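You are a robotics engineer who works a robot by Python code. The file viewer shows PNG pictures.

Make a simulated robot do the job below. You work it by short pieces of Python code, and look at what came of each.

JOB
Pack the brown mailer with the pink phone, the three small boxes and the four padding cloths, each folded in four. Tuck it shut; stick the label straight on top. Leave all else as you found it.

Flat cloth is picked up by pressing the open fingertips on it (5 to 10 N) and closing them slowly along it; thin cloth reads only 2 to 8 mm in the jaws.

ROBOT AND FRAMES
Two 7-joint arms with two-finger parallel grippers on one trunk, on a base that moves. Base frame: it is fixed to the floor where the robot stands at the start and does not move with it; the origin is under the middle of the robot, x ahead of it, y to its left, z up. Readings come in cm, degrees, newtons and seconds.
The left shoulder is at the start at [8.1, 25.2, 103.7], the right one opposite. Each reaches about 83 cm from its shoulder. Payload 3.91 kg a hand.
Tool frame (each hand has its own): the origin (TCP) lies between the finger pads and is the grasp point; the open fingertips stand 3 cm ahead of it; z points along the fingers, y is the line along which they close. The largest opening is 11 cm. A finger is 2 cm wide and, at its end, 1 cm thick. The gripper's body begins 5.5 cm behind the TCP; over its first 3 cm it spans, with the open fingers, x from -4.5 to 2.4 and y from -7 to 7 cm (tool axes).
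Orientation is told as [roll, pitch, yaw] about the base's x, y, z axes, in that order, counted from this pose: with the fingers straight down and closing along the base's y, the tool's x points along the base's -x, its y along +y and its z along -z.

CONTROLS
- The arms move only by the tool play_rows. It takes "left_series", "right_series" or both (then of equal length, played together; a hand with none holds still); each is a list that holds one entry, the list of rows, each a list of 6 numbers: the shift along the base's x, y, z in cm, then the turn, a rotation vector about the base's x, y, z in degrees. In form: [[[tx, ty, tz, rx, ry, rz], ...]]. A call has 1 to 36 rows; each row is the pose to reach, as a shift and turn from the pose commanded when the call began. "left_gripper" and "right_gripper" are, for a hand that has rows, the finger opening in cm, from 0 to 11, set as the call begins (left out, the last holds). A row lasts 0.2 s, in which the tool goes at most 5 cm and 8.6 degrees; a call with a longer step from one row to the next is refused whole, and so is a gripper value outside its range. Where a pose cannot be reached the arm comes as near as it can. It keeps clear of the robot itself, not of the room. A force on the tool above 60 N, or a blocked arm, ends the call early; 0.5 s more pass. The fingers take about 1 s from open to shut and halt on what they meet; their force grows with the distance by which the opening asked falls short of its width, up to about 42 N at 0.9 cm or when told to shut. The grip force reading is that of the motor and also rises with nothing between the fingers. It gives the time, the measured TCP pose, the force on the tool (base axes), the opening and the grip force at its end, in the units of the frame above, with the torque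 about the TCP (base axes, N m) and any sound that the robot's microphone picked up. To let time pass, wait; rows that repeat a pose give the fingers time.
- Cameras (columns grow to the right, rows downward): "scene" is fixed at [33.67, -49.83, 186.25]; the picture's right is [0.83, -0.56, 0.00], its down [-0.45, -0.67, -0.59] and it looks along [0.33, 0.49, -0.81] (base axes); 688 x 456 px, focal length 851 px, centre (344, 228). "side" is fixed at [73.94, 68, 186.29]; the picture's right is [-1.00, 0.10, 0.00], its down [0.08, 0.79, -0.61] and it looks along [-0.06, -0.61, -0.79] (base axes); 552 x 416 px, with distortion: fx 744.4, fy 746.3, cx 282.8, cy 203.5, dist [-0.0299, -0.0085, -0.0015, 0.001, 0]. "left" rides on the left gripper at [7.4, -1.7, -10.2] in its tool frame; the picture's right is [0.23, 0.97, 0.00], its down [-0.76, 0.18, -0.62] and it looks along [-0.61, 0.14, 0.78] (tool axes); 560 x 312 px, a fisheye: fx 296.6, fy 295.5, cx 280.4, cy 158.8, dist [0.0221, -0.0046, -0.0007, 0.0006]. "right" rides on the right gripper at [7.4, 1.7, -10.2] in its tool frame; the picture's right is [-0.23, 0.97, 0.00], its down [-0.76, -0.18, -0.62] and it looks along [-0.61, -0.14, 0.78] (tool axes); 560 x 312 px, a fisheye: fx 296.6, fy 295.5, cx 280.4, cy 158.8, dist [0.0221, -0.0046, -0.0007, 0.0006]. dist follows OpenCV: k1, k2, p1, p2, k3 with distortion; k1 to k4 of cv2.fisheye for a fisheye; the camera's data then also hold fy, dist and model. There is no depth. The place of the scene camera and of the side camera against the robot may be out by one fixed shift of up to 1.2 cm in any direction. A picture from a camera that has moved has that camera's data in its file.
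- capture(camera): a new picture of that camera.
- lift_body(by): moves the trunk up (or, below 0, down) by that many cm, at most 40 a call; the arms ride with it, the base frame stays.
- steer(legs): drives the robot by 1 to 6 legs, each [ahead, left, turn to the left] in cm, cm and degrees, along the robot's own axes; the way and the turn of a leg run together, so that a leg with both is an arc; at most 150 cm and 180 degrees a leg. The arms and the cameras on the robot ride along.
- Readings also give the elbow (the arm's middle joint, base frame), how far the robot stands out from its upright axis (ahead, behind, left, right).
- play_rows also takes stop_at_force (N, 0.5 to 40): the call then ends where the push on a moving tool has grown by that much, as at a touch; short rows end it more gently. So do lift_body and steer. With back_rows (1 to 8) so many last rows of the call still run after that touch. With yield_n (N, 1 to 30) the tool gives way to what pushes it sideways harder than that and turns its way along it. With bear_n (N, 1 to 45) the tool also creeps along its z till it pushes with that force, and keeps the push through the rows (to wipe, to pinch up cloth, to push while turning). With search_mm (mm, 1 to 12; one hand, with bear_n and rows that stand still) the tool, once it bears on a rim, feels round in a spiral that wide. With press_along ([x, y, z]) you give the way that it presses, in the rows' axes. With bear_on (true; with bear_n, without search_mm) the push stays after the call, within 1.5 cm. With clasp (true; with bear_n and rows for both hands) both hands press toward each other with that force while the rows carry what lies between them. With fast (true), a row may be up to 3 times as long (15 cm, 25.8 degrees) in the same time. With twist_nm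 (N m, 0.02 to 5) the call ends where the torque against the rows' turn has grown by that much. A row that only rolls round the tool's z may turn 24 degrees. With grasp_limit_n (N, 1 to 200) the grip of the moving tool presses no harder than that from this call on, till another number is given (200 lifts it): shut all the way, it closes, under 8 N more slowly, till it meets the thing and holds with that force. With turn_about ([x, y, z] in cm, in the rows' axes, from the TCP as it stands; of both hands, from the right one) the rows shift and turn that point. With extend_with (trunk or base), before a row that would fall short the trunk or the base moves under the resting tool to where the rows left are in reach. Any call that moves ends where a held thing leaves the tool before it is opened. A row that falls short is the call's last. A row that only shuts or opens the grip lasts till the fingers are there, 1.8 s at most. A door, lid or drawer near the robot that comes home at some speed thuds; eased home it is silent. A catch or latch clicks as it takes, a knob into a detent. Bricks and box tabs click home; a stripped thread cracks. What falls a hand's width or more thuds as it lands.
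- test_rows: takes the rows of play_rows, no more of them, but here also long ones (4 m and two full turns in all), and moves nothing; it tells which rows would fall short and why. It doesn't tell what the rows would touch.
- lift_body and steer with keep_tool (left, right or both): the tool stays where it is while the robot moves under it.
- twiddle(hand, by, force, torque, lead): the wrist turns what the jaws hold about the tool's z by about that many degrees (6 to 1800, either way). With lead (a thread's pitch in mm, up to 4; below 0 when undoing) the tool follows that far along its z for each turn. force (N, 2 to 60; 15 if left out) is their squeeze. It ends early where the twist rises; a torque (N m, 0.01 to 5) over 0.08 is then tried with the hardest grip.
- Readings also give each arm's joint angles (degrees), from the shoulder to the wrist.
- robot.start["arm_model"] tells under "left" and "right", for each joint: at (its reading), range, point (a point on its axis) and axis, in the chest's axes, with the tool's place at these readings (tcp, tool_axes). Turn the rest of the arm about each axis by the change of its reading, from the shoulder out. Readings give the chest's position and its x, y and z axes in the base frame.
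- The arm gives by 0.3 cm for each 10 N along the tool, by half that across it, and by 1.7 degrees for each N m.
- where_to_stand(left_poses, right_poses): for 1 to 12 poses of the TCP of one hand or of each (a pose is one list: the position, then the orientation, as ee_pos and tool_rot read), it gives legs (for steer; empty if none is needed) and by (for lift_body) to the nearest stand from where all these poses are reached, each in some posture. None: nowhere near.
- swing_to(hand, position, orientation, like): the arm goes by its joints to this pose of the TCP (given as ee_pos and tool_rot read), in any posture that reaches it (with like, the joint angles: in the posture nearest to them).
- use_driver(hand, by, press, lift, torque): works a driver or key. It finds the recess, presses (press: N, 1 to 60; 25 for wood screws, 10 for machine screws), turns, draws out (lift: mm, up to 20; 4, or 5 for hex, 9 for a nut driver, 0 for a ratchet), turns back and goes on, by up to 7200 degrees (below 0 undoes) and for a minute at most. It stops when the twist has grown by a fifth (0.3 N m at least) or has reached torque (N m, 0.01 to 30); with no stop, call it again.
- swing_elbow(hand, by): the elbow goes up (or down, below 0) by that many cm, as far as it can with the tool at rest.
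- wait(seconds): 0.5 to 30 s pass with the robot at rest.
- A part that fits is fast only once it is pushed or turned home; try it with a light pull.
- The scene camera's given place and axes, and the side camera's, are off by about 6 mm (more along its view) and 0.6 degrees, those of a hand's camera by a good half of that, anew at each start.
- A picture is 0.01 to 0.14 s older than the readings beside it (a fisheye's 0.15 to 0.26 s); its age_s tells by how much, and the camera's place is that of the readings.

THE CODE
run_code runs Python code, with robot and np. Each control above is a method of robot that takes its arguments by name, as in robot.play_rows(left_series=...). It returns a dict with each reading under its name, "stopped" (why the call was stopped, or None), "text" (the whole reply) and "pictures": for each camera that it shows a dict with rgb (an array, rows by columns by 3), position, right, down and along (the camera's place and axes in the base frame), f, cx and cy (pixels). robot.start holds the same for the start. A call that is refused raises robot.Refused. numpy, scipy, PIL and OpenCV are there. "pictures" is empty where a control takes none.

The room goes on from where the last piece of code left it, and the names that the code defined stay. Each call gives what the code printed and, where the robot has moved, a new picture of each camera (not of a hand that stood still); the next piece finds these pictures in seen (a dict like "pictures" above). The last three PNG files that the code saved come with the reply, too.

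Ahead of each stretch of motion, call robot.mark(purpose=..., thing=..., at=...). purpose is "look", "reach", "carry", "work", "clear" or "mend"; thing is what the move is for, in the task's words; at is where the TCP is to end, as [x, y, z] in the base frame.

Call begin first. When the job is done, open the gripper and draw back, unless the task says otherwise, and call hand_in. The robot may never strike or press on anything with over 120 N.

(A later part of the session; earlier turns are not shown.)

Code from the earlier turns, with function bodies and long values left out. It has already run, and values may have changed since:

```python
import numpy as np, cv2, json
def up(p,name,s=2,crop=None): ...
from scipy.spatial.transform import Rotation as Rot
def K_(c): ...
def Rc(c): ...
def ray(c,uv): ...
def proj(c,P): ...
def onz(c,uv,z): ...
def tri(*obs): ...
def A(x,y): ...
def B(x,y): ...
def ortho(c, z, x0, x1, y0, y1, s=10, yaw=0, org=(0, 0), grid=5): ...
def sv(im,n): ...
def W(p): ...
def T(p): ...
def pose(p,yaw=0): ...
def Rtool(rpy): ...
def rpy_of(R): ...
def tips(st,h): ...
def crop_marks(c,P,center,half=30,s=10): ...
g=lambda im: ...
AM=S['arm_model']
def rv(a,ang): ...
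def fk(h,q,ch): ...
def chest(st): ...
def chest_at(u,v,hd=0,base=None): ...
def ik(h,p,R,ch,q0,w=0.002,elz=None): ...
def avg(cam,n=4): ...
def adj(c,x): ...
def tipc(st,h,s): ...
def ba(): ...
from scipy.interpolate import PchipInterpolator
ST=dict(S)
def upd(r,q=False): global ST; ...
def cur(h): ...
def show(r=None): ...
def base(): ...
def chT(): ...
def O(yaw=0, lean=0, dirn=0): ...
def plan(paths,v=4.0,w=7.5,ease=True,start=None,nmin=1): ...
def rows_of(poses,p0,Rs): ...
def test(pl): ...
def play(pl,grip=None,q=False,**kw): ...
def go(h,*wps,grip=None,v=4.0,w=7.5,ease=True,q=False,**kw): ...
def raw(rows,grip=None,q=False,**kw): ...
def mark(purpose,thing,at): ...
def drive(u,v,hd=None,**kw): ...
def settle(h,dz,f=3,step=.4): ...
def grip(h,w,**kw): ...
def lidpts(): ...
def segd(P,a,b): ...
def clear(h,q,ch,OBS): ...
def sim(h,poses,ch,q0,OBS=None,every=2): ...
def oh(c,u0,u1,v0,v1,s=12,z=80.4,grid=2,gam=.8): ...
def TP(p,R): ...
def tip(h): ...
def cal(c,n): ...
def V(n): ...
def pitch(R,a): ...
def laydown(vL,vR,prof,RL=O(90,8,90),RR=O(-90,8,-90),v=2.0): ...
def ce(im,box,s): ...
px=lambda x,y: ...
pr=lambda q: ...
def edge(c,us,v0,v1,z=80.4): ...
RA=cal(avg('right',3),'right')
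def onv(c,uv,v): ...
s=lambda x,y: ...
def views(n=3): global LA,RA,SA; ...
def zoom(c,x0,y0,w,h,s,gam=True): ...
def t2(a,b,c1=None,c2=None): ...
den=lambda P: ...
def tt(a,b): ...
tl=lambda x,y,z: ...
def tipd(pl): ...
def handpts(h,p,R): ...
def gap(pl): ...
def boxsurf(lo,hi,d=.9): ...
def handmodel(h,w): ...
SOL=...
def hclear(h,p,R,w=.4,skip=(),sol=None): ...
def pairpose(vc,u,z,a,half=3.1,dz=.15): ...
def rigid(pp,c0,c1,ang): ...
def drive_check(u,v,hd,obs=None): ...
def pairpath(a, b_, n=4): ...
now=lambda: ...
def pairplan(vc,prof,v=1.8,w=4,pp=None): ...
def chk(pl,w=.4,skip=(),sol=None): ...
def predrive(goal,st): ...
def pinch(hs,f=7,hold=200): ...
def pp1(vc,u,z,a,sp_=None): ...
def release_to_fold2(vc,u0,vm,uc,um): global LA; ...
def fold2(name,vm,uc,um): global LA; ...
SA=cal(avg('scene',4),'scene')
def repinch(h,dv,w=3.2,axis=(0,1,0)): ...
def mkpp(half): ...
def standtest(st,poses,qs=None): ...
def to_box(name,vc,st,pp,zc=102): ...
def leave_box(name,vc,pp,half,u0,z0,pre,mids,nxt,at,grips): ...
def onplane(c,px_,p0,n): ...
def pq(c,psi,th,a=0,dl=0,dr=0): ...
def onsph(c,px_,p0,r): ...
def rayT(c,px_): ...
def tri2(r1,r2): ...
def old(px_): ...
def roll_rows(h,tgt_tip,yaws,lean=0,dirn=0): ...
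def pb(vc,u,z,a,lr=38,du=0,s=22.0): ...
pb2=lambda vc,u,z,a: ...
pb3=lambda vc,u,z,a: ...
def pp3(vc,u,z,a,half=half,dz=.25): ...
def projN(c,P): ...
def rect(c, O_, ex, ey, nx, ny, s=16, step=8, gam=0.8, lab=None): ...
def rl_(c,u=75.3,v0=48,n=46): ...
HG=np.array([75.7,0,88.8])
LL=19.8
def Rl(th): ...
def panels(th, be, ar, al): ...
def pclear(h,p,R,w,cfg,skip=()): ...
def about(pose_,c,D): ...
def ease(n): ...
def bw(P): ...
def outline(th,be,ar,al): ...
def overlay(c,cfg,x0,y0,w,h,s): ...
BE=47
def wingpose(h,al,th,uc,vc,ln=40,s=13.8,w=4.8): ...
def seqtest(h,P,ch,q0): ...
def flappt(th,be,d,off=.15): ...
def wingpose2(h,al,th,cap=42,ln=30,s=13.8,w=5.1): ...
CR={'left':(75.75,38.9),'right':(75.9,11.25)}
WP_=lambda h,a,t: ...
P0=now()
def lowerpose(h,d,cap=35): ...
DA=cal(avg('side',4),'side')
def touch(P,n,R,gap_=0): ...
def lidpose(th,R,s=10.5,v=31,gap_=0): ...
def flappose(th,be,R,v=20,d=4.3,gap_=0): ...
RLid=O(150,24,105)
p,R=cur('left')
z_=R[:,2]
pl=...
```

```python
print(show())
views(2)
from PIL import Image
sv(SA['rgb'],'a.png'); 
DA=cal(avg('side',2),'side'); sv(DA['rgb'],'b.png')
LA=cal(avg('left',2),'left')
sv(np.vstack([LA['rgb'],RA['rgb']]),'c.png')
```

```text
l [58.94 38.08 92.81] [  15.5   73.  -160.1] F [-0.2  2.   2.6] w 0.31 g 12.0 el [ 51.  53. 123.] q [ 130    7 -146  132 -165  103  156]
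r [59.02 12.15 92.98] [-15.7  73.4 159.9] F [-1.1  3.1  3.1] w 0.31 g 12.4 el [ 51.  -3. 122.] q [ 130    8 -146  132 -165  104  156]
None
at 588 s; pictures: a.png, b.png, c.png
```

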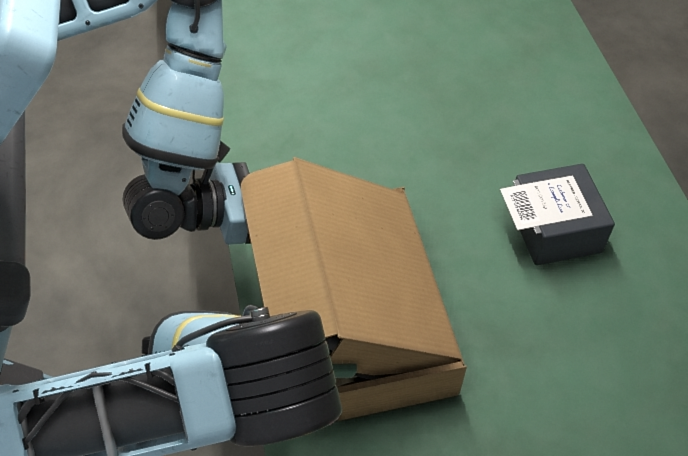

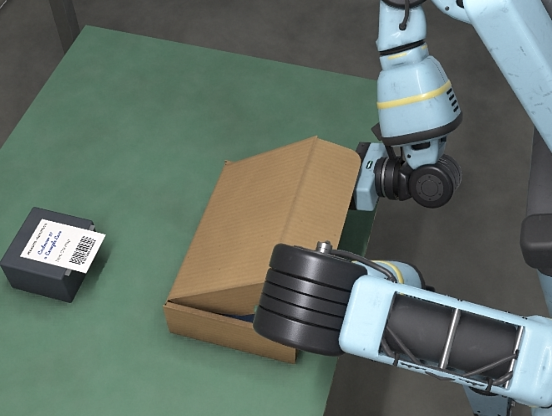

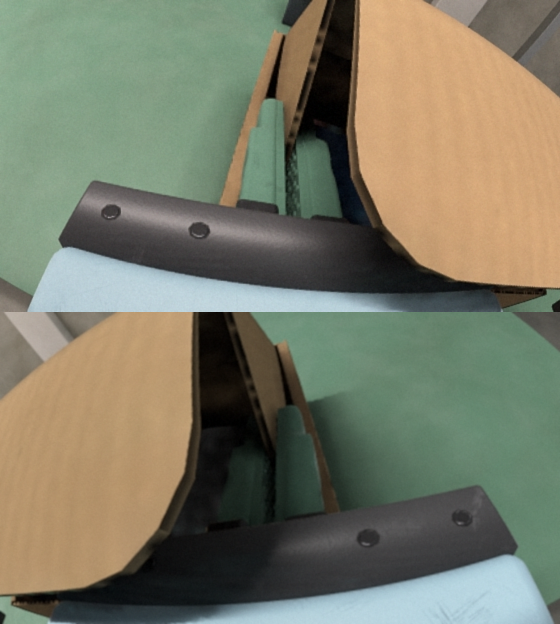

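```python
print(np.array(AM['left']['range']).round())
cp,cR=chT();print(cp,cR.round(2))
qL=np.array(ST['left_joint angles'],float);qR=np.array(ST['right_joint angles'],float)
print(fk('left',qL,(cp,cR))[0].round(1))
pL,RL=cur('left');pR,RR=cur('right')
RLid=O(150,24,105)
def Lpath():
    p1=pL-4.8*RL[:,2]
    Rm=lambda t:Rot.from_rotvec(t*Rot.from_matrix(RLid@RL.T).as_rotvec()).as_matrix()@RL
    return [(p1,RL),(np.array([55.5,45,96.5]),Rm(.2)),(np.array([60,47,103]),Rm(.55)),lidpose(53,RLid,gap_=3),lidpose(53,RLid,gap_=.5)]
plL=plan({'left':Lpath()})['left']
for du,dz in((0,0),(-3,0),(-5,0),(-7,0),(-9,0),(0,6),(-5,5)):
    q=qL.copy()
    for t in np.linspace(0,1,6)[1:]:
        ch=(cp+t*np.array([du,0,dz]),cR);q,e=ik('left',pL,RL,ch,q)
    print(du,dz,round(e,2),seqtest('left',plL,ch,q))
for i,(p,R) in enumerate(plL): print(i,p.round(1),pclear('left',p,R,1.6,(53,46,92,92),skip=('wl',) if i<4 else ()))
```

```text
[[ -66.  170.]
 [ -23.  147.]
 [-147.  147.]
 [   2.  144.]
 [-164.  164.]
 [-115.  115.]
 [-172.  172.]]
[ 16.71  25.03 116.82] [[ 0.91 -0.    0.41]
 [ 0.    1.    0.  ]
 [-0.41 -0.    0.91]]
[[ 18.5  43.2 116. ]
 [ 18.5  50.2 116. ]
 [ 28.   51.5 118.7]
 [ 51.1  52.8 122.5]
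 [ 49.7  47.1 114.1]
 [ 40.8  36.9  98.2]
 [ 46.   37.2  96.7]
 [ 59.   38.1  92.9]]
0 0 0.06 (np.float64(3.6), 'j3', 0, array([ 130,    5, -146,  135, -163,  106,  158]), array([121,  31, -99,  91, -77,  61,  28]))
-3 0 0.27 (np.float64(2.7), 'j3', 0, array([ 132,    7, -147,  131, -164,  100,  157]), array([ 127,   26, -109,   83,  -67,   57,   20]))
-5 0 0.38 (np.float64(2.6), 'j3', 0, array([ 133,    7, -147,  128, -164,   96,  156]), array([ 130,   22, -116,   77,  -58,   54,   13]))
-7 0 0.46 (np.float64(2.4), 'j3', 0, array([ 133,    8, -147,  124, -164,   92,  154]), array([ 130,   19, -117,   70,  -54,   55,    8]))
-9 0 0.52 (np.float64(2.2), 'j3', 0, array([ 133,    8, -147,  121, -164,   89,  153]), array([ 128,   17, -116,   63,  -52,   58,    4]))
0 6 1.94 (np.float64(4.9), 'j3', 0, array([ 121,    3, -147,  127, -164,  108,  158]), array([  71,   10,  -31,   91, -130,  104,   14]))
-5 5 1.83 (np.float64(4.3), 'j3', 0, array([ 125,    5, -147,  121, -164,   98,  156]), array([  90,   20,  -57,   76, -107,   85,   17]))
0 [57.2 37.9 93.2] (1.7, 'flap')
1 [54.3 37.8 94.2] (2.7, 'flap')
2 [54.8 41.6 95.4] (1.5, 'flap')
3 [55.4 44.8 96.3] (2.3, 'flap')
4 [56.3 45.8 98.2] (3.3, 'flap')
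5 [ 57.6  46.5 100.7] (5.0, 'flap')
6 [ 59.1  46.9 102.6] (5.6, 'wl2')
7 [ 60.8  46.7 103. ] (5.3, 'wl2')
8 [ 62.8  44.3 102.9] (3.2, 'wl2')
9 [ 64.9  41.1 102.7] (1.7, 'lid')
10 [ 66.9  37.6 102.4] (2.5, 'lid')
11 [ 68.8  34.2 101.9] (3.1, 'lid')
12 [ 69.4  32.2 100.4] (2.2, 'lid')
13 [68.3 32.2 99. ] (0.4, 'lid')
at 588 s; pictures: none, as the robot has not moved
```

```python
def errs(h,P,ch,q0):
    q=np.array(q0,float);E=[];Q=[]
    for p,R in P:
        q,e=ik(h,p,R,ch,q);E.append(e);Q.append(q)
    return np.round(E,1),np.array(Q).round().astype(int)
for du,dz in((0,0),(-7,0),(0,-4),(-5,-5),(-8,-8),(-8,-12),(-4,-10)):
    q=qL.copy();em=0
    for t in np.linspace(0,1,6)[1:]:
        ch=(cp+t*np.array([du,0,dz]),cR);q,e=ik('left',pL,RL,ch,q);em=max(e,em)
    E,Q=errs('left',plL,ch,q)
    print(du,dz,round(em,2),q.round(),E)
E,Q=errs('left',plL,(cp,cR),qL);print(Q)
t=test({'left':plL})
```

```text
0 0 0.06 [ 131.    6. -147.  132. -164.  103.  158.] [0.  0.  1.5 3.6 2.2 0.5 0.  0.  0.  0.  0.  0.  0.  0. ]
-7 0 0.46 [ 133.    8. -147.  121. -164.   89.  153.] [0.2 0.  1.6 2.4 0.  0.  0.  0.  0.  0.  0.  0.  0.  0. ]
0 -4 0.0 [ 137.    9. -143.  136. -161.  101.  154.] [0.  0.1 2.8 4.  3.  0.7 0.  0.  0.  0.  0.  0.  0.  0. ]
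-5 -5 0.0 [ 140.   11. -144.  129. -161.   91.  151.] [0.  0.  0.  0.2 0.  0.  0.  0.  0.  0.  0.  0.  0.  0. ]
-8 -8 0.0 [ 144.   13. -143.  126. -159.   84.  147.] [0. 0. 0. 0. 0. 0. 0. 0. 0. 0. 0. 0. 0. 0.]
-8 -12 0.0 [ 150.   16. -140.  128. -155.   81.  143.] [0. 0. 0. 0. 0. 0. 0. 0. 0. 0. 0. 0. 0. 0.]
-4 -10 0.0 [ 147.   15. -140.  134. -156.   90.  147.] [0.  0.  1.1 1.1 0.  0.  0.  0.  0.  0.  0.  0.  0.  0. ]
[[ 129    6 -146  135 -164  107  157]
 [ 129    5 -144  140 -162  113  158]
 [ 136   12 -147  144 -164  101  155]
 [ 143   26 -147  144 -164   83  142]
 [ 117   60 -113  144 -164   71   98]
 [ 124   66 -109  144 -146   64   86]
 [ 129   67 -107  139 -129   58   73]
 [ 131   65 -106  132 -114   55   60]
 [ 131   58 -105  124 -102   55   51]
 [ 129   50 -103  114  -92   56   43]
 [ 127   42 -101  104  -84   59   36]
 [ 124   34  -99   94  -78   62   29]
 [ 122   29  -98   88  -75   63   26]
 [ 121   31  -99   91  -77   61   28]]
14 rows: left hand would fall short: row 3, 4, 5, 6, 7, 8, 9 (row 3: joint 3, 4, 5 at its end (1 is at the shoulder); short by 1.7 cm and 3.0 degrees; another posture of the arm reaches the last pose; with extend_with the robot looks for a place from which the rows are in reach)
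at 588 s; pictures: scene, side
```

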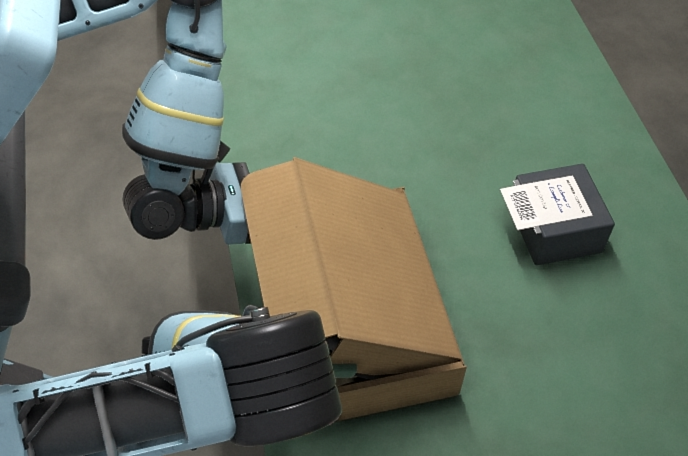

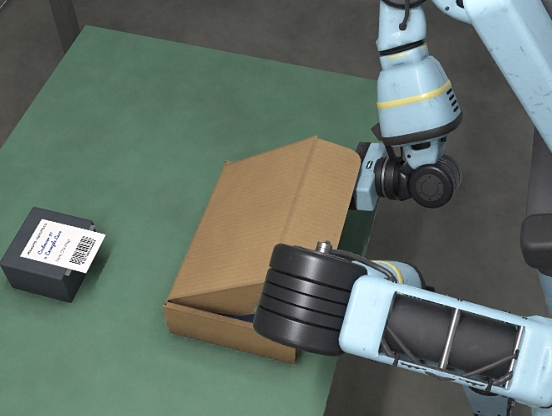

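```python
from scipy.optimize import minimize
from scipy.optimize import least_squares
lo,hi=np.array(AM['left']['range']).T
def pcl(h,p,R,w,cfg,skip=()):
    P=p+handmodel(h,w)@R.T;out=[]
    for k,(o,A_,l_,h_) in panels(*cfg).items():
        if any(k.startswith(s) for s in skip): continue
        Q=(P-o)@A_;d=np.maximum(np.array(l_)-Q,Q-np.array(h_));out.append(np.where((d<0).all(1),d.max(1),np.linalg.norm(np.maximum(d,0),axis=1)).min())
    return np.array(out)
CF=(53,46,92,92)
def slerp(R0,R1,t): return Rot.from_rotvec(t*Rot.from_matrix(R1@R0.T).as_rotvec()).as_matrix()@R0
def mk(wr,R): return (np.array(wr)+19*R[:,2],R)
Rz=lambda a:rv([0,0,1],np.radians(a))
p1=pL-4.3*RL[:,2]
print('after withdrawal',pclear('left',p1,RL,1.6,CF),(p1-19*RL[:,2]).round(1))
for RLid_,name in((O(150,24,105),'150'),(O(180,30,135),'180'),(O(190,35,150),'190')):
  for psi in(20,28):
    wps=[(p1,RL),mk([38.6,37.5,99.5],Rz(psi)@RL),mk([43,42,107],Rz(psi-5)@O(175,64,185)),mk([50,41,117],slerp(Rz(psi-5)@O(175,64,185),RLid_,.6)),lidpose(53,RLid_,gap_=2.5),lidpose(53,RLid_,gap_=.5)]
    P=plan({'left':wps})['left'];E,Q=errs('left',P,(cp,cR),qL)
    print(name,psi,len(P),'err',E.max(),'j4',Q[:,3].max(),[pclear('left',p,R,1.6,CF,skip=('wl',) if i<1 else ())[0] for i,(p,R) in enumerate(P)])
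print(Q)
```

```text
after withdrawal (0.6, 'wl0') [36.6 36.6 99.4]
150 20 19 err 0.0 j4 141 [1.6, 0.8, 0.5, 0.9, 0.2, 0.1, 0.6, 1.2, 1.0, 1.1, 1.6, -0.1, -0.2, -0.2, -0.2, -0.1, 1.4, 2.1, 0.4]
150 28 21 err 0.6 j4 141 [1.5, 0.9, 0.8, 1.4, 0.9, 1.1, 1.4, 1.7, 2.2, 2.3, 1.6, 1.7, 1.9, 0.0, -0.2, -0.2, -0.2, 0.1, 1.5, 2.1, 0.4]
180 20 17 err 0.0 j4 140 [1.5, 0.7, 0.4, 0.9, 0.3, 0.0, 0.5, 1.0, 0.9, 2.2, 1.3, 0.1, 0.3, 1.0, 2.0, 2.0, 0.3]
180 28 18 err 0.4 j4 141 [1.5, 1.0, 0.8, 1.3, 0.8, 1.2, 1.5, 1.9, 2.2, 2.1, 2.2, 2.4, 0.2, 0.4, 1.0, 2.0, 2.0, 0.3]
190 20 16 err 0.0 j4 141 [1.6, 0.8, 0.5, 0.9, 0.3, 0.1, 0.6, 1.1, 1.3, 3.1, 1.8, 2.1, 2.2, 2.6, 1.6, 0.0]
190 28 17 err 0.5 j4 141 [1.6, 1.0, 0.9, 1.3, 0.8, 1.3, 1.6, 1.9, 2.3, 2.1, 3.3, 2.3, 2.1, 2.0, 2.5, 1.7, 0.0]
[[ 130    6 -146  135 -164  106  157]
 [ 129    6 -144  139 -161  113  158]
 [ 129    5 -144  139 -153  115  164]
 [ 131    3 -145  138 -145  115  171]
 [ 131    6 -144  137 -140  115  172]
 [ 132   10 -146  138 -139  115  172]
 [ 138   15 -147  140 -141  108  160]
 [ 145   20 -147  141 -141   99  148]
 [ 151   24 -146  140 -140   88  138]
 [ 155   28 -143  139 -136   79  132]
 [ 156   30 -140  136 -131   71  128]
 [ 156   31 -136  133 -126   63  124]
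 [ 155   31 -133  128 -121   56  119]
 [ 152   29 -131  121 -115   49  114]
 [ 148   27 -128  113 -108   42  107]
 [ 144   25 -127  108 -105   38  103]
 [ 143   25 -127  110 -109   39  107]]
at 588 s; pictures: none, as the robot has not moved
```

```python
import time
ch0=(cp,cR)
RLid=O(165,24,105)
p1=pL-4.0*RL[:,2]
q1,_=ik('left',p1,RL,ch0,qL)
pe,Re=lidpose(53,RLid,gap_=2.5)
wps=[mk([38.6,37.5,99.5],Rz(24)@RL),mk([43,42,107],Rz(20)@O(175,64,185)),mk([52,43,119],slerp(Rz(20)@O(175,64,185),RLid,.55)),(pe,Re)]
Q0=[];q=q1
for a,b in zip([(p1,RL)]+wps,wps):
    for t in np.linspace(0,1,5)[1:]: q,e=ik('left',a[0]+t*(b[0]-a[0]),slerp(a[1],b[1],t),ch0,q)
    Q0.append(q)
Q0=np.array(Q0);qe=Q0[-1]
kk=np.array([0,1,2,3.2,4.6]);ss=np.linspace(0,4.6,20)[1:]
def jp(x): return PchipInterpolator(kk,np.vstack([q1,x.reshape(3,7),qe]))(ss)
def res(x):
    Q=jp(x);r=[];prev=None
    for i,q in enumerate(Q):
        P,R=fk('left',q,ch0);c=pcl('left',P[-1],R,1.6 if i<8 else .8,(53,46,86,86))
        r.append(np.maximum((1.2 if i<2 else 2.2)-c,0)*3)
        if prev is not None: r.append((P[-1]-prev[0])*.25);r.append(Rot.from_matrix(R@prev[1].T).as_rotvec(degrees=True)*.12)
        prev=(P[-1],R)
    r.append(np.diff(Q,axis=0).ravel()*.03)
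    return np.concatenate(r)
t0=time.time()
m=np.array([3,3,2,4,4,3,4])
s=least_squares(res,np.clip(Q0[:3],lo+m+.1,hi-m-.1).ravel(),bounds=(np.tile(lo+m,3),np.tile(hi-m,3)),diff_step=1e-3,max_nfev=25)
print(time.time()-t0,s.cost)
QQ=jp(s.x);LP=[]
for q in QQ:
    P,R=fk('left',q,ch0);LP.append((P[-1],R));print(q.round().astype(int),P[-1].round(1),pclear('left',P[-1],R,1.6,(53,46,86,86)))
```

```text
13.764729499816895 10.645536485402749
[ 130    3 -144  139 -153  111  157] [54.2 38.9 93.1] (1.0, 'wl0')
[ 131    1 -144  139 -145  111  155] [53.6 40.3 92.9] (1.4, 'wl0')
[ 132    0 -144  139 -139  110  152] [53.3 41.7 93.2] (2.1, 'front')
[ 134    0 -144  139 -136  109  149] [53.4 42.4 93.7] (2.7, 'wl0')
[ 136    4 -144  139 -135  107  144] [54.1 43.9 94.2] (2.7, 'flap')
[ 138   13 -145  139 -135  101  137] [54.9 47.4 94.1] (2.2, 'flap')
[ 141   24 -145  140 -135   93  129] [55.2 50.7 93.8] (2.1, 'flap')
[ 144   31 -145  140 -134   86  121] [55.3 52.  93.7] (3.5, 'flap')
[ 147   33 -144  140 -133   79  115] [55.9 51.2 94.4] (3.5, 'flap')
[ 151   35 -143  138 -128   72  110] [56.8 49.6 96. ] (3.2, 'flap')
[ 155   36 -140  136 -121   65  105] [57.9 47.5 98.3] (2.2, 'flap')
[ 158   37 -137  134 -113   59  100] [ 58.8  45.3 101. ] (4.0, 'flap')
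[ 160   37 -135  131 -106   55   94] [ 59.6  43.5 103.3] (2.8, 'wl2')
[ 159   37 -132  127  -99   55   87] [ 60.4  42.4 104.5] (2.0, 'lid')
[ 157   36 -129  122  -92   54   78] [ 61.8  41.  105.2] (2.1, 'lid')
[ 154   34 -126  115  -85   54   69] [ 63.6  39.3 105.3] (3.1, 'lid')
[ 148   32 -122  107  -78   53   59] [ 65.6  37.2 104.7] (3.7, 'lid')
[ 141   30 -118   98  -70   53   48] [ 67.7  34.8 103.2] (3.5, 'lid')
[ 133   27 -114   88  -62   53   36] [ 69.5  32.2 100.6] (2.4, 'lid')
at 588 s; pictures: none, as the robot has not moved
```

```python
wps=[(p1,RL)]+[LP[i] for i in (1,3,5,7,9,11,13,15,17,18)]
P=plan({'left':wps},v=3.2,w=7)['left']
P=[cur('left')]*2+P
print([pclear('left',p,R,1.6,(53,46,86,86))[0] for p,R in P])
t=test({'left':P})
if 'every row' in t:
    mark('reach','mailer lid',lidpose(53,RLid)[0])
    r=play({'left':P},{'left':1.6})
    views(2);DA=cal(avg('side',2),'side')
    sv(overlay(SA,(53,46,90,90),200,120,300,320,3),'a.png');sv(overlay(DA,(53,46,90,90),130,100,280,290,3),'b.png')
```

```text
[-0.2, -0.2, -0.1, 0.3, 1.2, 1.2, 1.5, 2.4, 2.7, 2.0, 2.3, 3.4, 3.5, 3.0, 2.2, 4.0, 2.7, 1.9, 3.2, 3.7, 3.5, 2.9, 2.4]
23 rows: every row is in reach
t 593.5 stopped: None
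  > left joints allow a turn about the tool's z of: [210.0, -160.0]
l [ 69.6   32.16 100.52] [ 20.5  11.4 166.7] F [ 0.9  0.8 -0.5] w 1.61 g 0.2 el [ 49.  64. 121.] q [ 124   29 -101   88  -73   62   40]
r [59.02 12.1  92.86] [-15.3  73.  160.2] F [-1.4  2.5  1.4] w 0.31 g 11.8 el [ 51.  -3. 122.] q [ 130    8 -146  132 -165  103  156]
at 593 s; pictures: scene, left, side, a.png, b.png
```

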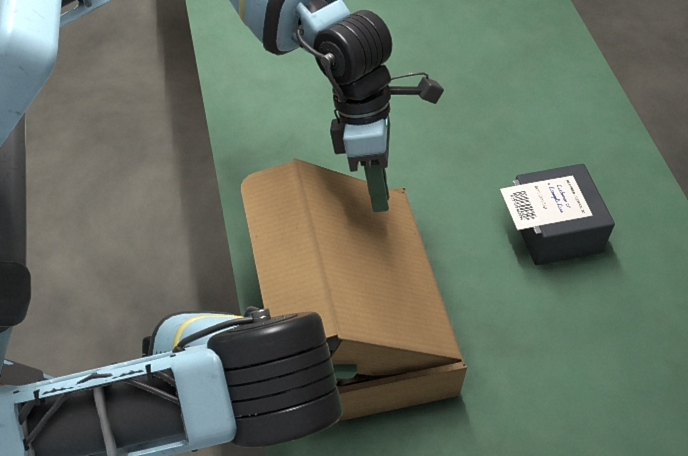

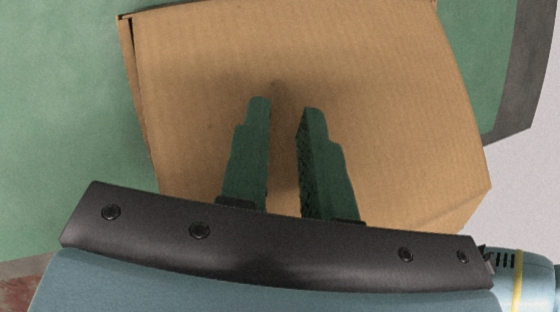

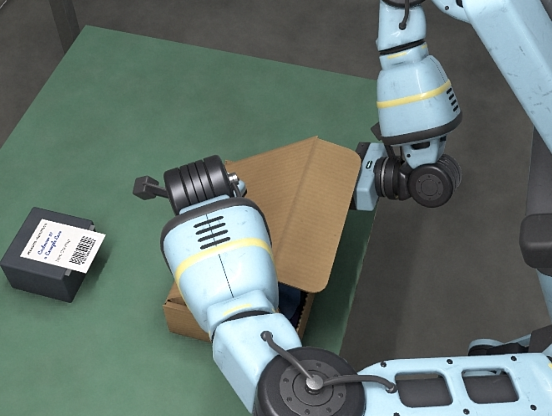

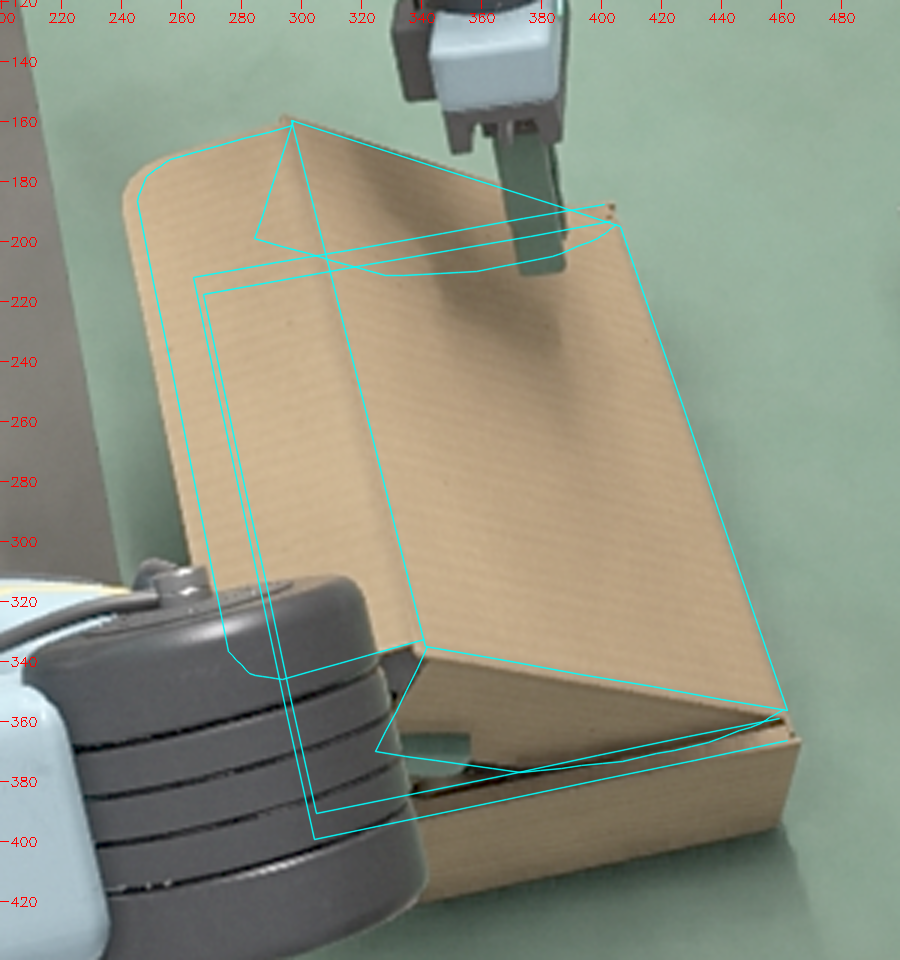

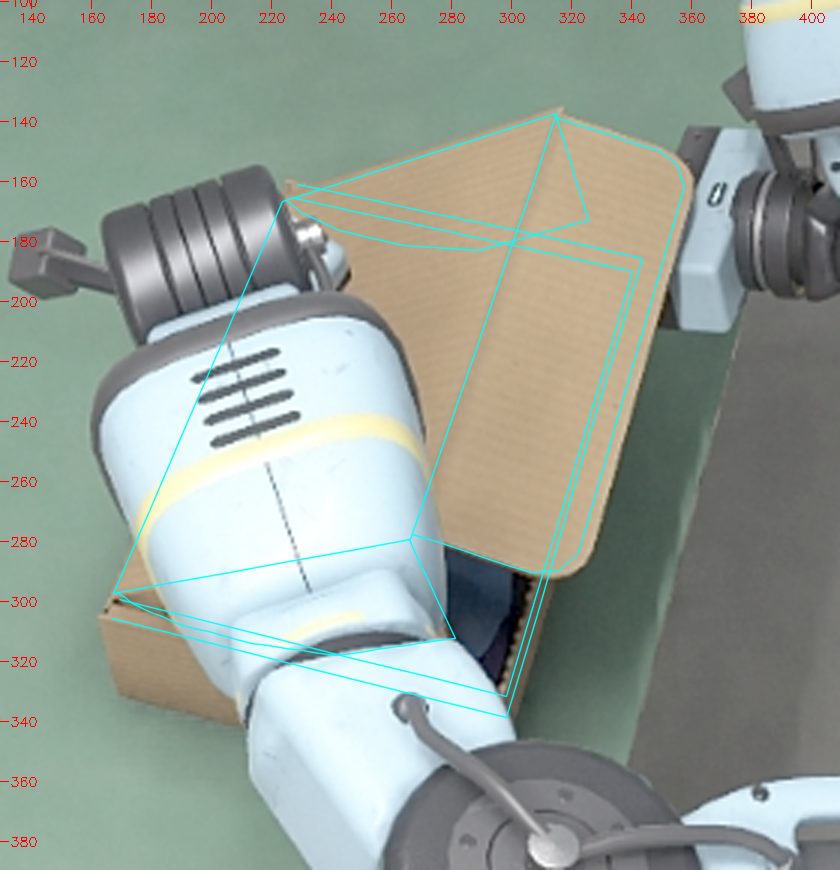

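```python
qR=np.array(ST['right_joint angles'],float);pR,RR=cur('right');ch0=chT()
loR,hiR=np.array(AM['right']['range']).T
print(np.array(AM['right']['range']).round().T)
RF=lambda th,be:O(-135,np.clip(45+(th+be-97)*.56,45,87),-135)
pe,Re=flappose(53,43,RF(53,43),gap_=2.0)
print(pe)
# mirror the left path
M=np.diag([1,-1,1.]);mir=lambda p,R:(np.array([p[0],50.3-p[1],p[2]]),M@R@M)
p1r=pR-4.0*RR[:,2]
q1r,_=ik('right',p1r,RR,ch0,qR)
wps=[mir(*LP[3]),mir(*LP[7]),mir(*LP[11]),(pe+[0,-2,2],Re),(pe,Re)]
Q0=[];q=q1r
for a,b in zip([(p1r,RR)]+wps,wps):
    for t in np.linspace(0,1,5)[1:]: q,e=ik('right',a[0]+t*(b[0]-a[0]),slerp(a[1],b[1],t),ch0,q)
    Q0.append(q);print(q.round(),round(e,2))
Q0=np.array(Q0)
seqs=[(53,43),(55,45),(58,60),(60,78),(62,95),(65,106),(68,108),(73,106)]
q=Q0[-1]
for th,be in seqs:
    p,R=flappose(th,be,RF(th,be));q,e=ik('right',p,R,ch0,q)
    print(th,be,p.round(1),(p+3*R[:,2]).round(1),round(e,1),q.round().astype(int),pclear('right',p,R,0,(th,be,88,88),skip=('flap',)),pclear('right',p,R,0,(th,be,88,88)))
```

```text
[[ -66.  -23. -147.    2. -164. -115. -172.]
 [ 170.  147.  147.  144.  164.  115.  172.]]
[ 54.26  18.5  105.21]
[ 130.    5. -141.  138. -140.  114.  143.] 0.0
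[ 144.   30. -146.  140. -134.   85.  122.] 0.0
[ 156.   39. -134.  134. -114.   62.   99.] 0.0
[ 160.   41. -128.  140. -120.   36.   72.] 0.0
[ 154.   38. -125.  140. -127.   39.   79.] 0.0
53 43 [ 54.5  18.5 103.2] [ 56.   20.  101.1] 0.0 [ 149   38 -125  139 -132   40   81] (3.3, 'lid') (-0.0, 'flap')
55 45 [ 54.   18.5 102.3] [ 55.5  20.  100.3] 0.0 [ 146   39 -124  141 -138   42   83] (3.3, 'lid') (-0.0, 'flap')
58 60 [53.3 18.2 99.8] [55.1 20.  98.2] 0.4 [ 131   44 -122  144 -163   48   90] (3.1, 'lid') (-0.0, 'flap')
60 78 [53.4 18.  97.3] [55.3 20.  96.2] 0.0 [  54   47  -55  144 -164   53   40] (3.0, 'lid') (-0.1, 'flap')
62 95 [54.  17.9 95.1] [56.1 20.  94.5] 0.0 [  30   37  -37  138 -164   37   18] (3.0, 'lid') (-0.1, 'flap')
65 106 [54.5 17.9 93.3] [56.6 20.  93.1] 0.0 [  23   34  -34  132 -164   22   12] (2.5, 'front') (-0.1, 'flap')
68 108 [54.5 17.9 92.1] [56.6 20.  92. ] 0.0 [  22   34  -35  130 -164   19   11] (1.4, 'front') (-0.1, 'flap')
73 106 [54.2 17.9 90.5] [56.3 20.  90.3] 0.0 [  21   34  -35  128 -164   16    9] (0.5, 'front') (-0.1, 'flap')
at 593 s; pictures: none, as the robot has not moved
```

```python
for dirn in(-135,-120,-105):
  for v_ in(20,25):
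    RF=lambda th,be:O(dirn,np.clip(45+(th+be-97)*.56,45,86),dirn)
    q=Q0[-1];out=[]
    for th,be in seqs:
        p,R=flappose(th,be,RF(th,be),v=v_)
        for _ in range(2): q,e=ik('right',p,R,ch0,q)
        out.append((round(float(e),1),q.round().astype(int).tolist(),pclear('right',p,R,0,(th,be,88,88),skip=('flap',))[0],pclear('right',p,R,0,(th,be,88,88))[0]))
    print(dirn,v_);[print('  ',o) for o in out]
```

```text
-135 20
   (0.0, [149, 38, -125, 139, -132, 40, 81], 3.3, -0.0)
   (0.0, [146, 39, -124, 141, -138, 42, 83], 3.3, -0.0)
   (0.4, [131, 44, -121, 144, -163, 48, 89], 3.1, -0.0)
   (0.0, [54, 47, -55, 144, -164, 53, 40], 3.0, -0.1)
   (0.0, [30, 37, -37, 138, -164, 37, 18], 3.0, -0.1)
   (0.0, [24, 34, -34, 133, -164, 23, 12], 2.6, -0.1)
   (0.0, [23, 34, -35, 131, -164, 21, 11], 1.6, -0.1)
   (0.0, [21, 34, -35, 129, -164, 18, 9], 0.5, -0.1)
-135 25
   (0.0, [147, 28, -120, 135, -132, 44, 87], 3.3, -0.0)
   (0.0, [144, 28, -120, 137, -138, 46, 90], 3.3, -0.0)
   (0.0, [130, 32, -119, 141, -162, 55, 96], 3.1, -0.0)
   (0.0, [39, 22, -41, 141, -164, 66, 16], 3.0, -0.1)
   (0.0, [26, 20, -35, 136, -164, 45, 4], 3.0, -0.1)
   (0.0, [23, 22, -36, 130, -164, 29, 2], 2.6, -0.1)
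   (0.0, [22, 22, -36, 129, -164, 27, 1], 1.5, -0.1)
   (0.0, [21, 22, -36, 127, -164, 23, 0], 0.5, -0.1)
-120 20
   (0.0, [158, 36, -137, 135, -125, 18, 62], 3.3, -0.0)
   (0.0, [153, 39, -134, 136, -131, 21, 65], 3.3, -0.0)
   (0.0, [133, 50, -124, 139, -154, 26, 70], 3.1, -0.0)
   (0.0, [97, 59, -97, 138, -164, 25, 57], 2.9, -0.1)
   (0.0, [62, 57, -68, 132, -164, 15, 40], 2.1, -0.1)
   (0.0, [49, 53, -58, 126, -164, 5, 32], 1.6, -0.1)
   (0.0, [48, 52, -59, 125, -164, 3, 30], 1.4, -0.1)
   (0.0, [46, 52, -58, 123, -164, 2, 28], -0.1, -0.1)
-120 25
   (0.0, [151, 30, -128, 132, -126, 24, 68], 3.3, -0.0)
   (0.0, [147, 32, -125, 133, -132, 27, 70], 3.3, -0.0)
   (0.0, [129, 41, -118, 137, -156, 33, 76], 3.1, -0.0)
   (0.0, [92, 49, -91, 136, -164, 34, 57], 2.3, -0.1)
   (0.0, [61, 47, -66, 131, -164, 24, 36], 1.3, -0.1)
   (0.0, [49, 43, -59, 125, -164, 12, 27], 0.9, -0.2)
   (0.0, [48, 43, -59, 124, -164, 11, 26], 0.8, -0.1)
   (0.0, [46, 42, -59, 122, -164, 9, 24], -0.1, -0.1)
-105 20
   (0.0, [135, 49, -112, 128, -84, 32, 1], 3.3, -0.0)
   (0.0, [134, 50, -113, 129, -87, 29, 2], 3.3, -0.0)
   (0.0, [126, 55, -114, 131, -97, 18, 3], 2.2, -0.0)
   (0.0, [114, 58, -113, 129, -89, 4, -16], 1.2, -0.1)
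   (0.0, [71, 58, -72, 123, -60, 14, -61], 0.8, -0.1)
   (0.0, [52, 51, -54, 117, -49, 21, -81], 0.4, -0.1)
   (0.0, [50, 50, -53, 116, -49, 22, -83], -0.6, -0.6)
   (0.0, [47, 49, -52, 114, -48, 24, -86], -0.5, -0.5)
-105 25
   (0.0, [139, 38, -116, 125, -90, 27, 14], 3.3, -0.0)
   (0.0, [137, 39, -116, 127, -96, 25, 17], 3.3, -0.0)
   (0.0, [122, 46, -110, 129, -116, 20, 25], 1.6, -0.0)
   (0.0, [104, 50, -101, 128, -130, 12, 24], 0.1, -0.2)
   (0.0, [90, 51, -95, 123, -135, 0, 19], -0.1, -0.2)
   (0.0, [84, 49, -93, 117, -137, -10, 16], -0.2, -0.2)
   (0.0, [83, 49, -94, 115, -138, -12, 15], -0.1, -0.2)
   (0.0, [81, 48, -94, 114, -138, -13, 14], -0.2, -0.2)
at 593 s; pictures: none, as the robot has not moved
```

```python
resu=[]
for yaw in(-185,-165,-145):
 for lean in(30,40,50,60):
  for dirn in(-165,-150,-135,-120):
   for v_ in(25,):
    R=O(yaw,lean,dirn);q=Q0[-1];E=[];Qs=[];C=[]
    for th,be in seqs:
        p,_=flappose(th,be,R,v=v_)
        q,e=ik('right',p,R,ch0,q);E.append(e);Qs.append(q)
        C.append((pclear('right',p,R,0,(th,be,88,88),skip=('flap',))[0],pclear('right',p,R,0,(th,be,88,88))[0]))
    Qs=np.array(Qs);m=np.minimum(Qs-loR,hiR-Qs).min(0);C=np.array(C)
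    if max(E)<.2 and C[:,0].min()>.3: print(yaw,lean,dirn,v_,'marg',m.round().astype(int),'swing',np.ptp(Qs,axis=0).round().astype(int),C.min(0),C[:,0])
```

```text
-185 30 -165 25 marg [18 30 22 18 44 56 39] swing [13  5  9  2 20  1 13] [ 1.1 -0.1] [3.5 3.4 3.2 3.  2.3 1.9 1.6 1.1]
-185 30 -150 25 marg [20 37 24 16 40 62 41] swing [14  4  8  3 22  1 12] [ 1.  -0.1] [3.5 3.4 3.2 3.  2.2 1.7 1.4 1. ]
-185 30 -135 25 marg [22 43 25 16 41 69 47] swing [14  3  6  3 24  1 12] [ 1.  -0.1] [3.4 3.4 3.2 2.9 2.1 1.5 1.2 1. ]
-185 30 -120 25 marg [25 48 25 19 50 73 57] swing [13  3  6  3 24  4 13] [ 0.8 -0.1] [3.4 3.4 3.2 2.8 1.9 1.2 0.9 0.8]
-185 40 -165 25 marg [22 31 23 12 28 46 30] swing [14  6 10  4 19  2 10] [ 0.8 -0.1] [3.7 3.6 3.3 3.1 2.6 2.1 1.9 0.8]
-185 40 -150 25 marg [26 41 25 10 21 53 34] swing [15  4  9  4 22  3  8] [ 0.8 -0.1] [3.6 3.5 3.3 3.1 2.6 2.  1.8 0.8]
-185 40 -135 25 marg [28 50 28 10 21 64 40] swing [17  2  6  4 23  2  8] [ 0.8 -0.1] [3.4 3.4 3.3 3.1 2.4 1.8 1.7 0.8]
-185 40 -120 25 marg [28 55 29 13 31 77 49] swing [18  1  3  4 25  1  9] [ 0.9 -0.1] [3.4 3.4 3.3 3.  2.2 1.5 1.2 0.9]
-185 50 -165 25 marg [28 30 22  7 14 34 25] swing [14  6 13  5 18  2  8] [ 0.7 -0.1] [3.8 3.7 3.5 3.1 3.  2.4 2.2 0.7]
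-185 50 -150 25 marg [34 44 26  5  4 43 31] swing [15  3 11  6 22  3  5] [ 0.6 -0.1] [3.6 3.6 3.4 3.1 3.  2.3 2.1 0.6]
-185 50 -135 25 marg [38 56 32  5  3 59 38] swing [17  2  7  5 23  2  4] [ 0.6 -0.1] [3.5 3.5 3.4 3.1 2.8 2.1 1.9 0.6]
-185 50 -120 25 marg [38 62 35  9 14 76 47] swing [19  1  2  6 23  2  4] [ 0.7 -0.1] [3.4 3.4 3.4 3.1 2.5 1.8 1.6 0.7]
-185 60 -165 25 marg [36 30 20  4  0 21 24] swing [13  5 15  8 18  3  7] [ 0.6 -0.1] [3.9 3.9 3.6 3.2 3.  2.8 2.3 0.6]
-185 60 -135 25 marg [49 51 41  2  0 51 38] swing [77 12 57  8  8  7 61] [ 0.4 -0.1] [3.5 3.5 3.5 3.2 3.  2.5 2.1 0.4]
-185 60 -120 25 marg [51 68 43  7  0 78 45] swing [21  1  2  7 20  4  2] [ 0.6 -0.1] [3.4 3.4 3.4 3.2 2.7 2.1 1.9 0.6]
-165 30 -165 25 marg [17 29 21 18 44 58 58] swing [13  6  8  2 20  1 13] [ 1.2 -0.1] [3.3 3.2 3.  2.8 2.2 1.8 1.6 1.2]
-165 30 -150 25 marg [19 37 23 16 40 63 60] swing [14  4  7  2 23  1 13] [ 1.1 -0.1] [3.2 3.2 3.1 2.7 2.3 1.8 1.6 1.1]
-165 30 -135 25 marg [21 43 24 16 41 70 65] swing [15  3  6  2 25  1 13] [ 1.  -0.1] [3.2 3.1 3.1 2.6 2.2 1.7 1.4 1. ]
-165 30 -120 25 marg [24 48 25 19 49 73 76] swing [13  3  6  3 25  4 13] [ 1.  -0.1] [3.1 3.1 2.9 2.5 2.  1.3 1.1 1. ]
-165 40 -165 25 marg [19 29 21 12 29 48 47] swing [14  6 10  3 19  3 11] [ 1.  -0.1] [3.5 3.4 3.1 3.1 2.5 2.2 2.1 1. ]
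-165 40 -150 25 marg [23 39 23 10 21 54 51] swing [16  4  8  4 22  4  9] [ 0.9 -0.1] [3.4 3.3 3.1 3.  2.5 2.2 2.  0.9]
-165 40 -135 25 marg [25 49 26 10 20 65 57] swing [18  2  5  4 24  4  8] [ 0.8 -0.1] [3.3 3.2 3.1 2.9 2.5 2.1 1.9 0.8]
-165 40 -120 25 marg [25 54 27 13 29 78 67] swing [19  1  2  4 27  3 10] [ 0.4 -0.1] [3.2 3.2 3.  2.7 1.7 0.7 0.4 0.4]
-165 50 -165 25 marg [24 28 19  7 15 36 41] swing [14  6 12  5 18  4  9] [ 0.9 -0.1] [3.6 3.6 3.2 3.1 2.8 2.4 2.3 0.9]
-165 50 -150 25 marg [30 42 23  5  4 45 47] swing [16  4 10  5 21  4  6] [ 0.7 -0.1] [3.5 3.5 3.2 3.1 2.8 2.5 2.4 0.7]
-165 50 -135 25 marg [34 54 29  5  2 61 54] swing [18  2  6  5 23  3  4] [ 0.6 -0.1] [3.4 3.3 3.2 3.1 2.8 2.2 1.9 0.6]
-165 50 -120 25 marg [34 61 32  9 12 78 63] swing [21  1  1  5 24  3  4] [ 0.4 -0.1] [3.2 3.2 3.2 2.5 1.4 0.8 0.6 0.4]
-165 60 -165 25 marg [31 27 17  4  3 24 38] swing [14  6 14  8 17  3  7] [ 0.8 -0.1] [3.8 3.8 3.4 3.1 3.1 2.7 2.5 0.8]
-165 60 -135 25 marg [44 50 37  2  0 50 54] swing [82 13 61  8  6  9 67] [ 0.5 -0.1] [3.5 3.4 3.2 3.2 3.1 2.6 2.2 0.5]
-165 60 -120 25 marg [47 67 40  7  0 79 61] swing [26  1  6  7 18  3  7] [ 0.5 -0.1] [3.3 3.2 3.2 2.5 2.2 1.8 1.6 0.5]
-145 30 -165 25 marg [16 29 21 18 44 59 77] swing [13  6  8  2 20  1 14] [ 1.3 -0.1] [3.2 3.1 2.9 2.5 2.  1.6 1.4 1.3]
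-145 30 -150 25 marg [17 36 21 16 39 64 78] swing [14  4  7  2 23  2 14] [ 1.2 -0.1] [3.1 3.1 2.9 2.4 1.9 1.5 1.3 1.2]
-145 30 -135 25 marg [20 42 23 16 40 70 84] swing [15  3  6  2 25  1 14] [ 1.1 -0.1] [3.1 3.  2.9 2.3 1.9 1.4 1.2 1.1]
-145 30 -120 25 marg [24 48 25 19 49 73 96] swing [13  3  6  2 25  4 14] [ 0.7 -0.1] [3.  3.  2.7 2.2 1.7 1.1 0.8 0.7]
-145 40 -165 25 marg [16 27 19 12 29 50 64] swing [15  6  9  3 20  5 12] [ 1.1 -0.1] [3.4 3.3 2.9 2.8 2.2 1.9 1.8 1.1]
-145 40 -150 25 marg [19 38 21 10 20 56 67] swing [17  4  7  3 22  6 10] [ 1.1 -0.1] [3.3 3.2 2.9 2.7 2.2 1.9 1.7 1.1]
-145 40 -135 25 marg [21 47 23 10 19 67 74] swing [19  2  4  4 24  6  9] [ 0.9 -0.1] [3.2 3.2 2.9 2.5 2.1 1.7 1.6 0.9]
-145 40 -120 25 marg [22 53 25 13 28 79 84] swing [21  1  1  3 27  5 11] [ 0.6 -0.1] [3.1 3.1 2.9 2.3 2.  1.  0.7 0.6]
-145 50 -165 25 marg [20 25 17  7 16 38 57] swing [16  7 11  5 18  5  9] [ 0.8 -0.1] [3.7 3.6 3.1 2.9 2.5 2.1 2.  0.8]
-145 50 -150 25 marg [26 40 20  5  4 47 62] swing [17  4  9  5 21  5  6] [ 0.9 -0.1] [3.5 3.4 3.1 2.9 2.4 2.1 2.1 0.9]
-145 50 -135 25 marg [30 52 25  5  1 62 69] swing [19  2  5  5 23  4  4] [ 0.8 -0.1] [3.4 3.3 3.  2.8 2.4 2.1 2.  0.8]
-145 60 -165 25 marg [25 23 13  4  5 26 53] swing [15  8 14  8 16  5  8] [ 0.6 -0.1] [4.  3.9 3.3 2.9 2.8 2.4 2.3 0.6]
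-145 60 -135 25 marg [40 50 33  2  0 50 69] swing [87 13 66  8  4 10 72] [ 0.7 -0.1] [3.5 3.4 3.1 3.  2.6 2.2 1.9 0.7]
at 593 s; pictures: none, as the robot has not moved
```

```python
views(4);DA=cal(avg('side',4),'side');LA=cal(avg('left',3),'left')
sv(zoom(SA,230,145,120,210,5),'a.png');sv(zoom(DA,260,125,120,200,5),'b.png');sv(zoom(RA,100,0,330,260,3),'c.png')
```

```text
at 593 s; pictures: a.png, b.png, c.png
```

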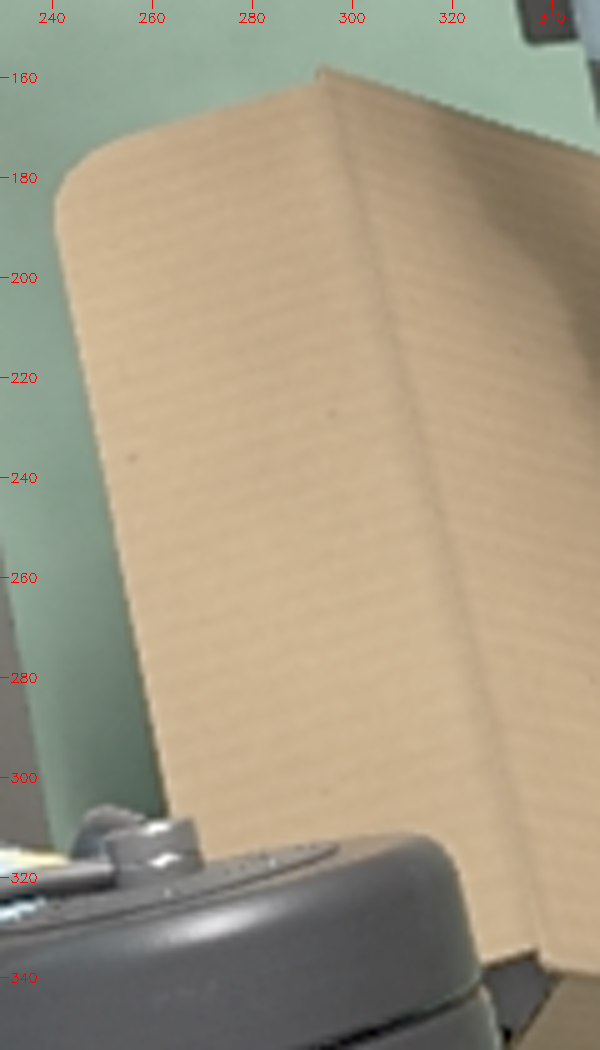

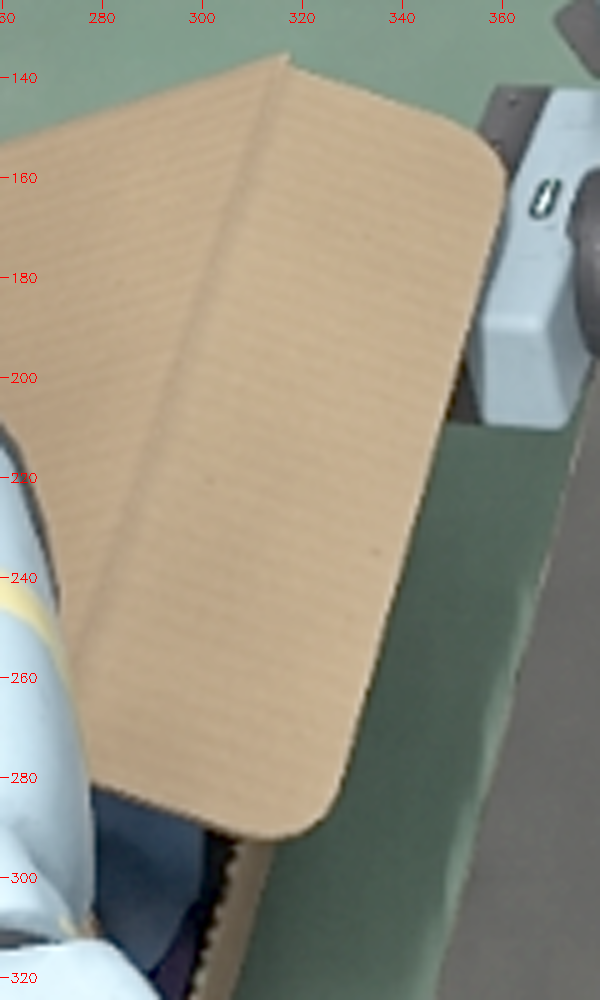

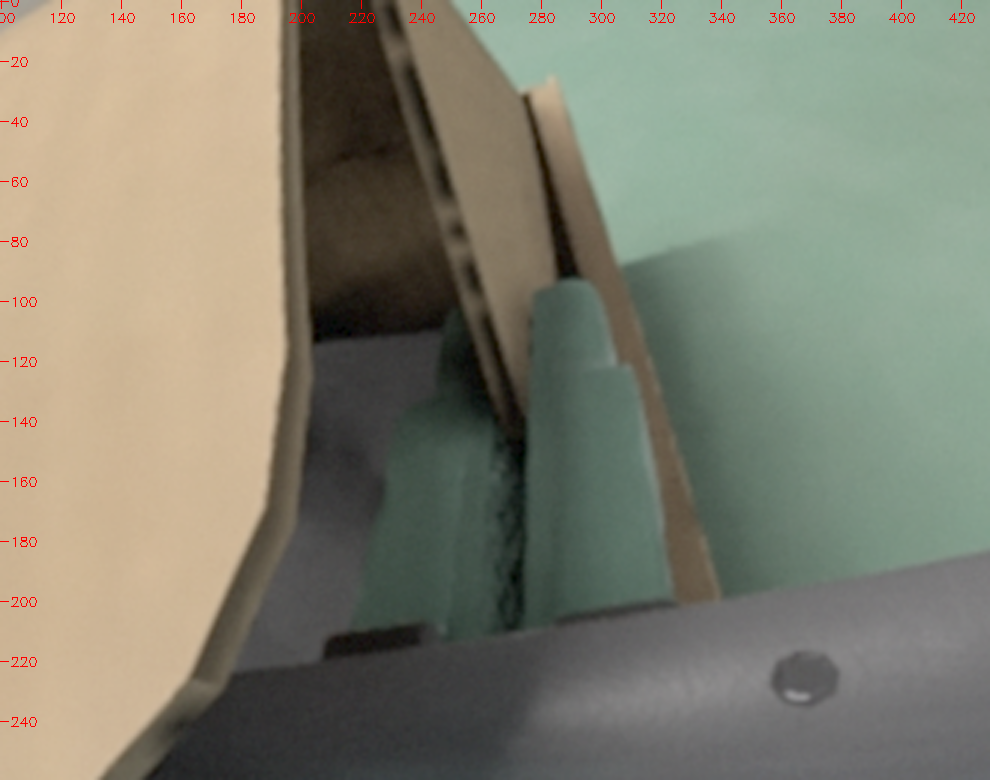

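```python
print('right crease end',t2((336.5,334),(317.3,138),SA,DA),t2((338,337.3),(317.3,135),SA,DA))
print('speck',t2((255.8,236.2),(334.7,234.8),SA,DA))
for z in(99,99.5,100,100.5,101):
    print(z,'left crease',onz(SA,(293.5,161),z),'tip scene',onz(SA,(241,192),z),onz(SA,(263,306),z),'tip side',onz(DA,(360.5,166),z),onz(DA,(327.5,282),z))
```

```text
right crease end (array([ 59.9,  11.9, 100.8]), np.float64(0.06)) (array([ 60. ,  11.4, 100.9]), np.float64(0.09))
speck (array([53.2, 28.3, 99.7]), np.float64(0.07))
99 left crease [70.49 15.54 99.  ] tip scene [61.95 14.85 99.  ] [55.45 -1.68 99.  ] tip side [53.98 -5.83 99.  ] [61.87 14.45 99.  ]
99.5 left crease [70.29 15.16 99.5 ] tip scene [61.79 14.47 99.5 ] [55.33 -1.96 99.5 ] tip side [54.09 -5.41 99.5 ] [61.93 14.76 99.5 ]
100 left crease [ 70.08  14.79 100.  ] tip scene [ 61.63  14.1  100.  ] [ 55.2   -2.24 100.  ] tip side [ 54.2   -4.98 100.  ] [ 62.    15.06 100.  ]
100.5 left crease [ 69.87  14.41 100.5 ] tip scene [ 61.47  13.73 100.5 ] [ 55.08  -2.52 100.5 ] tip side [ 54.31  -4.56 100.5 ] [ 62.07  15.37 100.5 ]
101 left crease [ 69.66  14.03 101.  ] tip scene [ 61.31  13.36 101.  ] [ 54.96  -2.8  101.  ] tip side [ 54.42  -4.14 101.  ] [ 62.13  15.68 101.  ]
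at 593 s; pictures: none, as the robot has not moved
```

```python
f=lambda c,px,z:T(onz(c,px,z)).round(2)
print('left crease',f(SA,(293.5,161),100.8))
for z in(99.3,99.6):
    print('tip scene',f(SA,(241,192),z),f(SA,(263,306),z),'tip side',f(DA,(360.5,166),z),f(DA,(327.5,282),z))
print('hinge pts',f(SA,(461.5,357.5),88.9),f(SA,(406,194),88.9),'front wall side cam',f(DA,(308,293),88.7),f(DA,(299,322),88.7))
```

```text
left crease [ 59.89  38.44 100.8 ]
tip scene [52.38 36.   99.3 ] [52.3 18.3 99.3] tip side [52.4  14.34 99.3 ] [52.42 36.03 99.3 ]
tip scene [52.37 35.76 99.6 ] [52.29 18.12 99.6 ] tip side [52.37 14.6  99.6 ] [52.4  36.22 99.6 ]
hinge pts [76.02 11.5  88.9 ] [76.13 38.76 88.9 ] front wall side cam [55.86 32.17 88.7 ] [55.9  37.34 88.7 ]
at 593 s; pictures: none, as the robot has not moved
```

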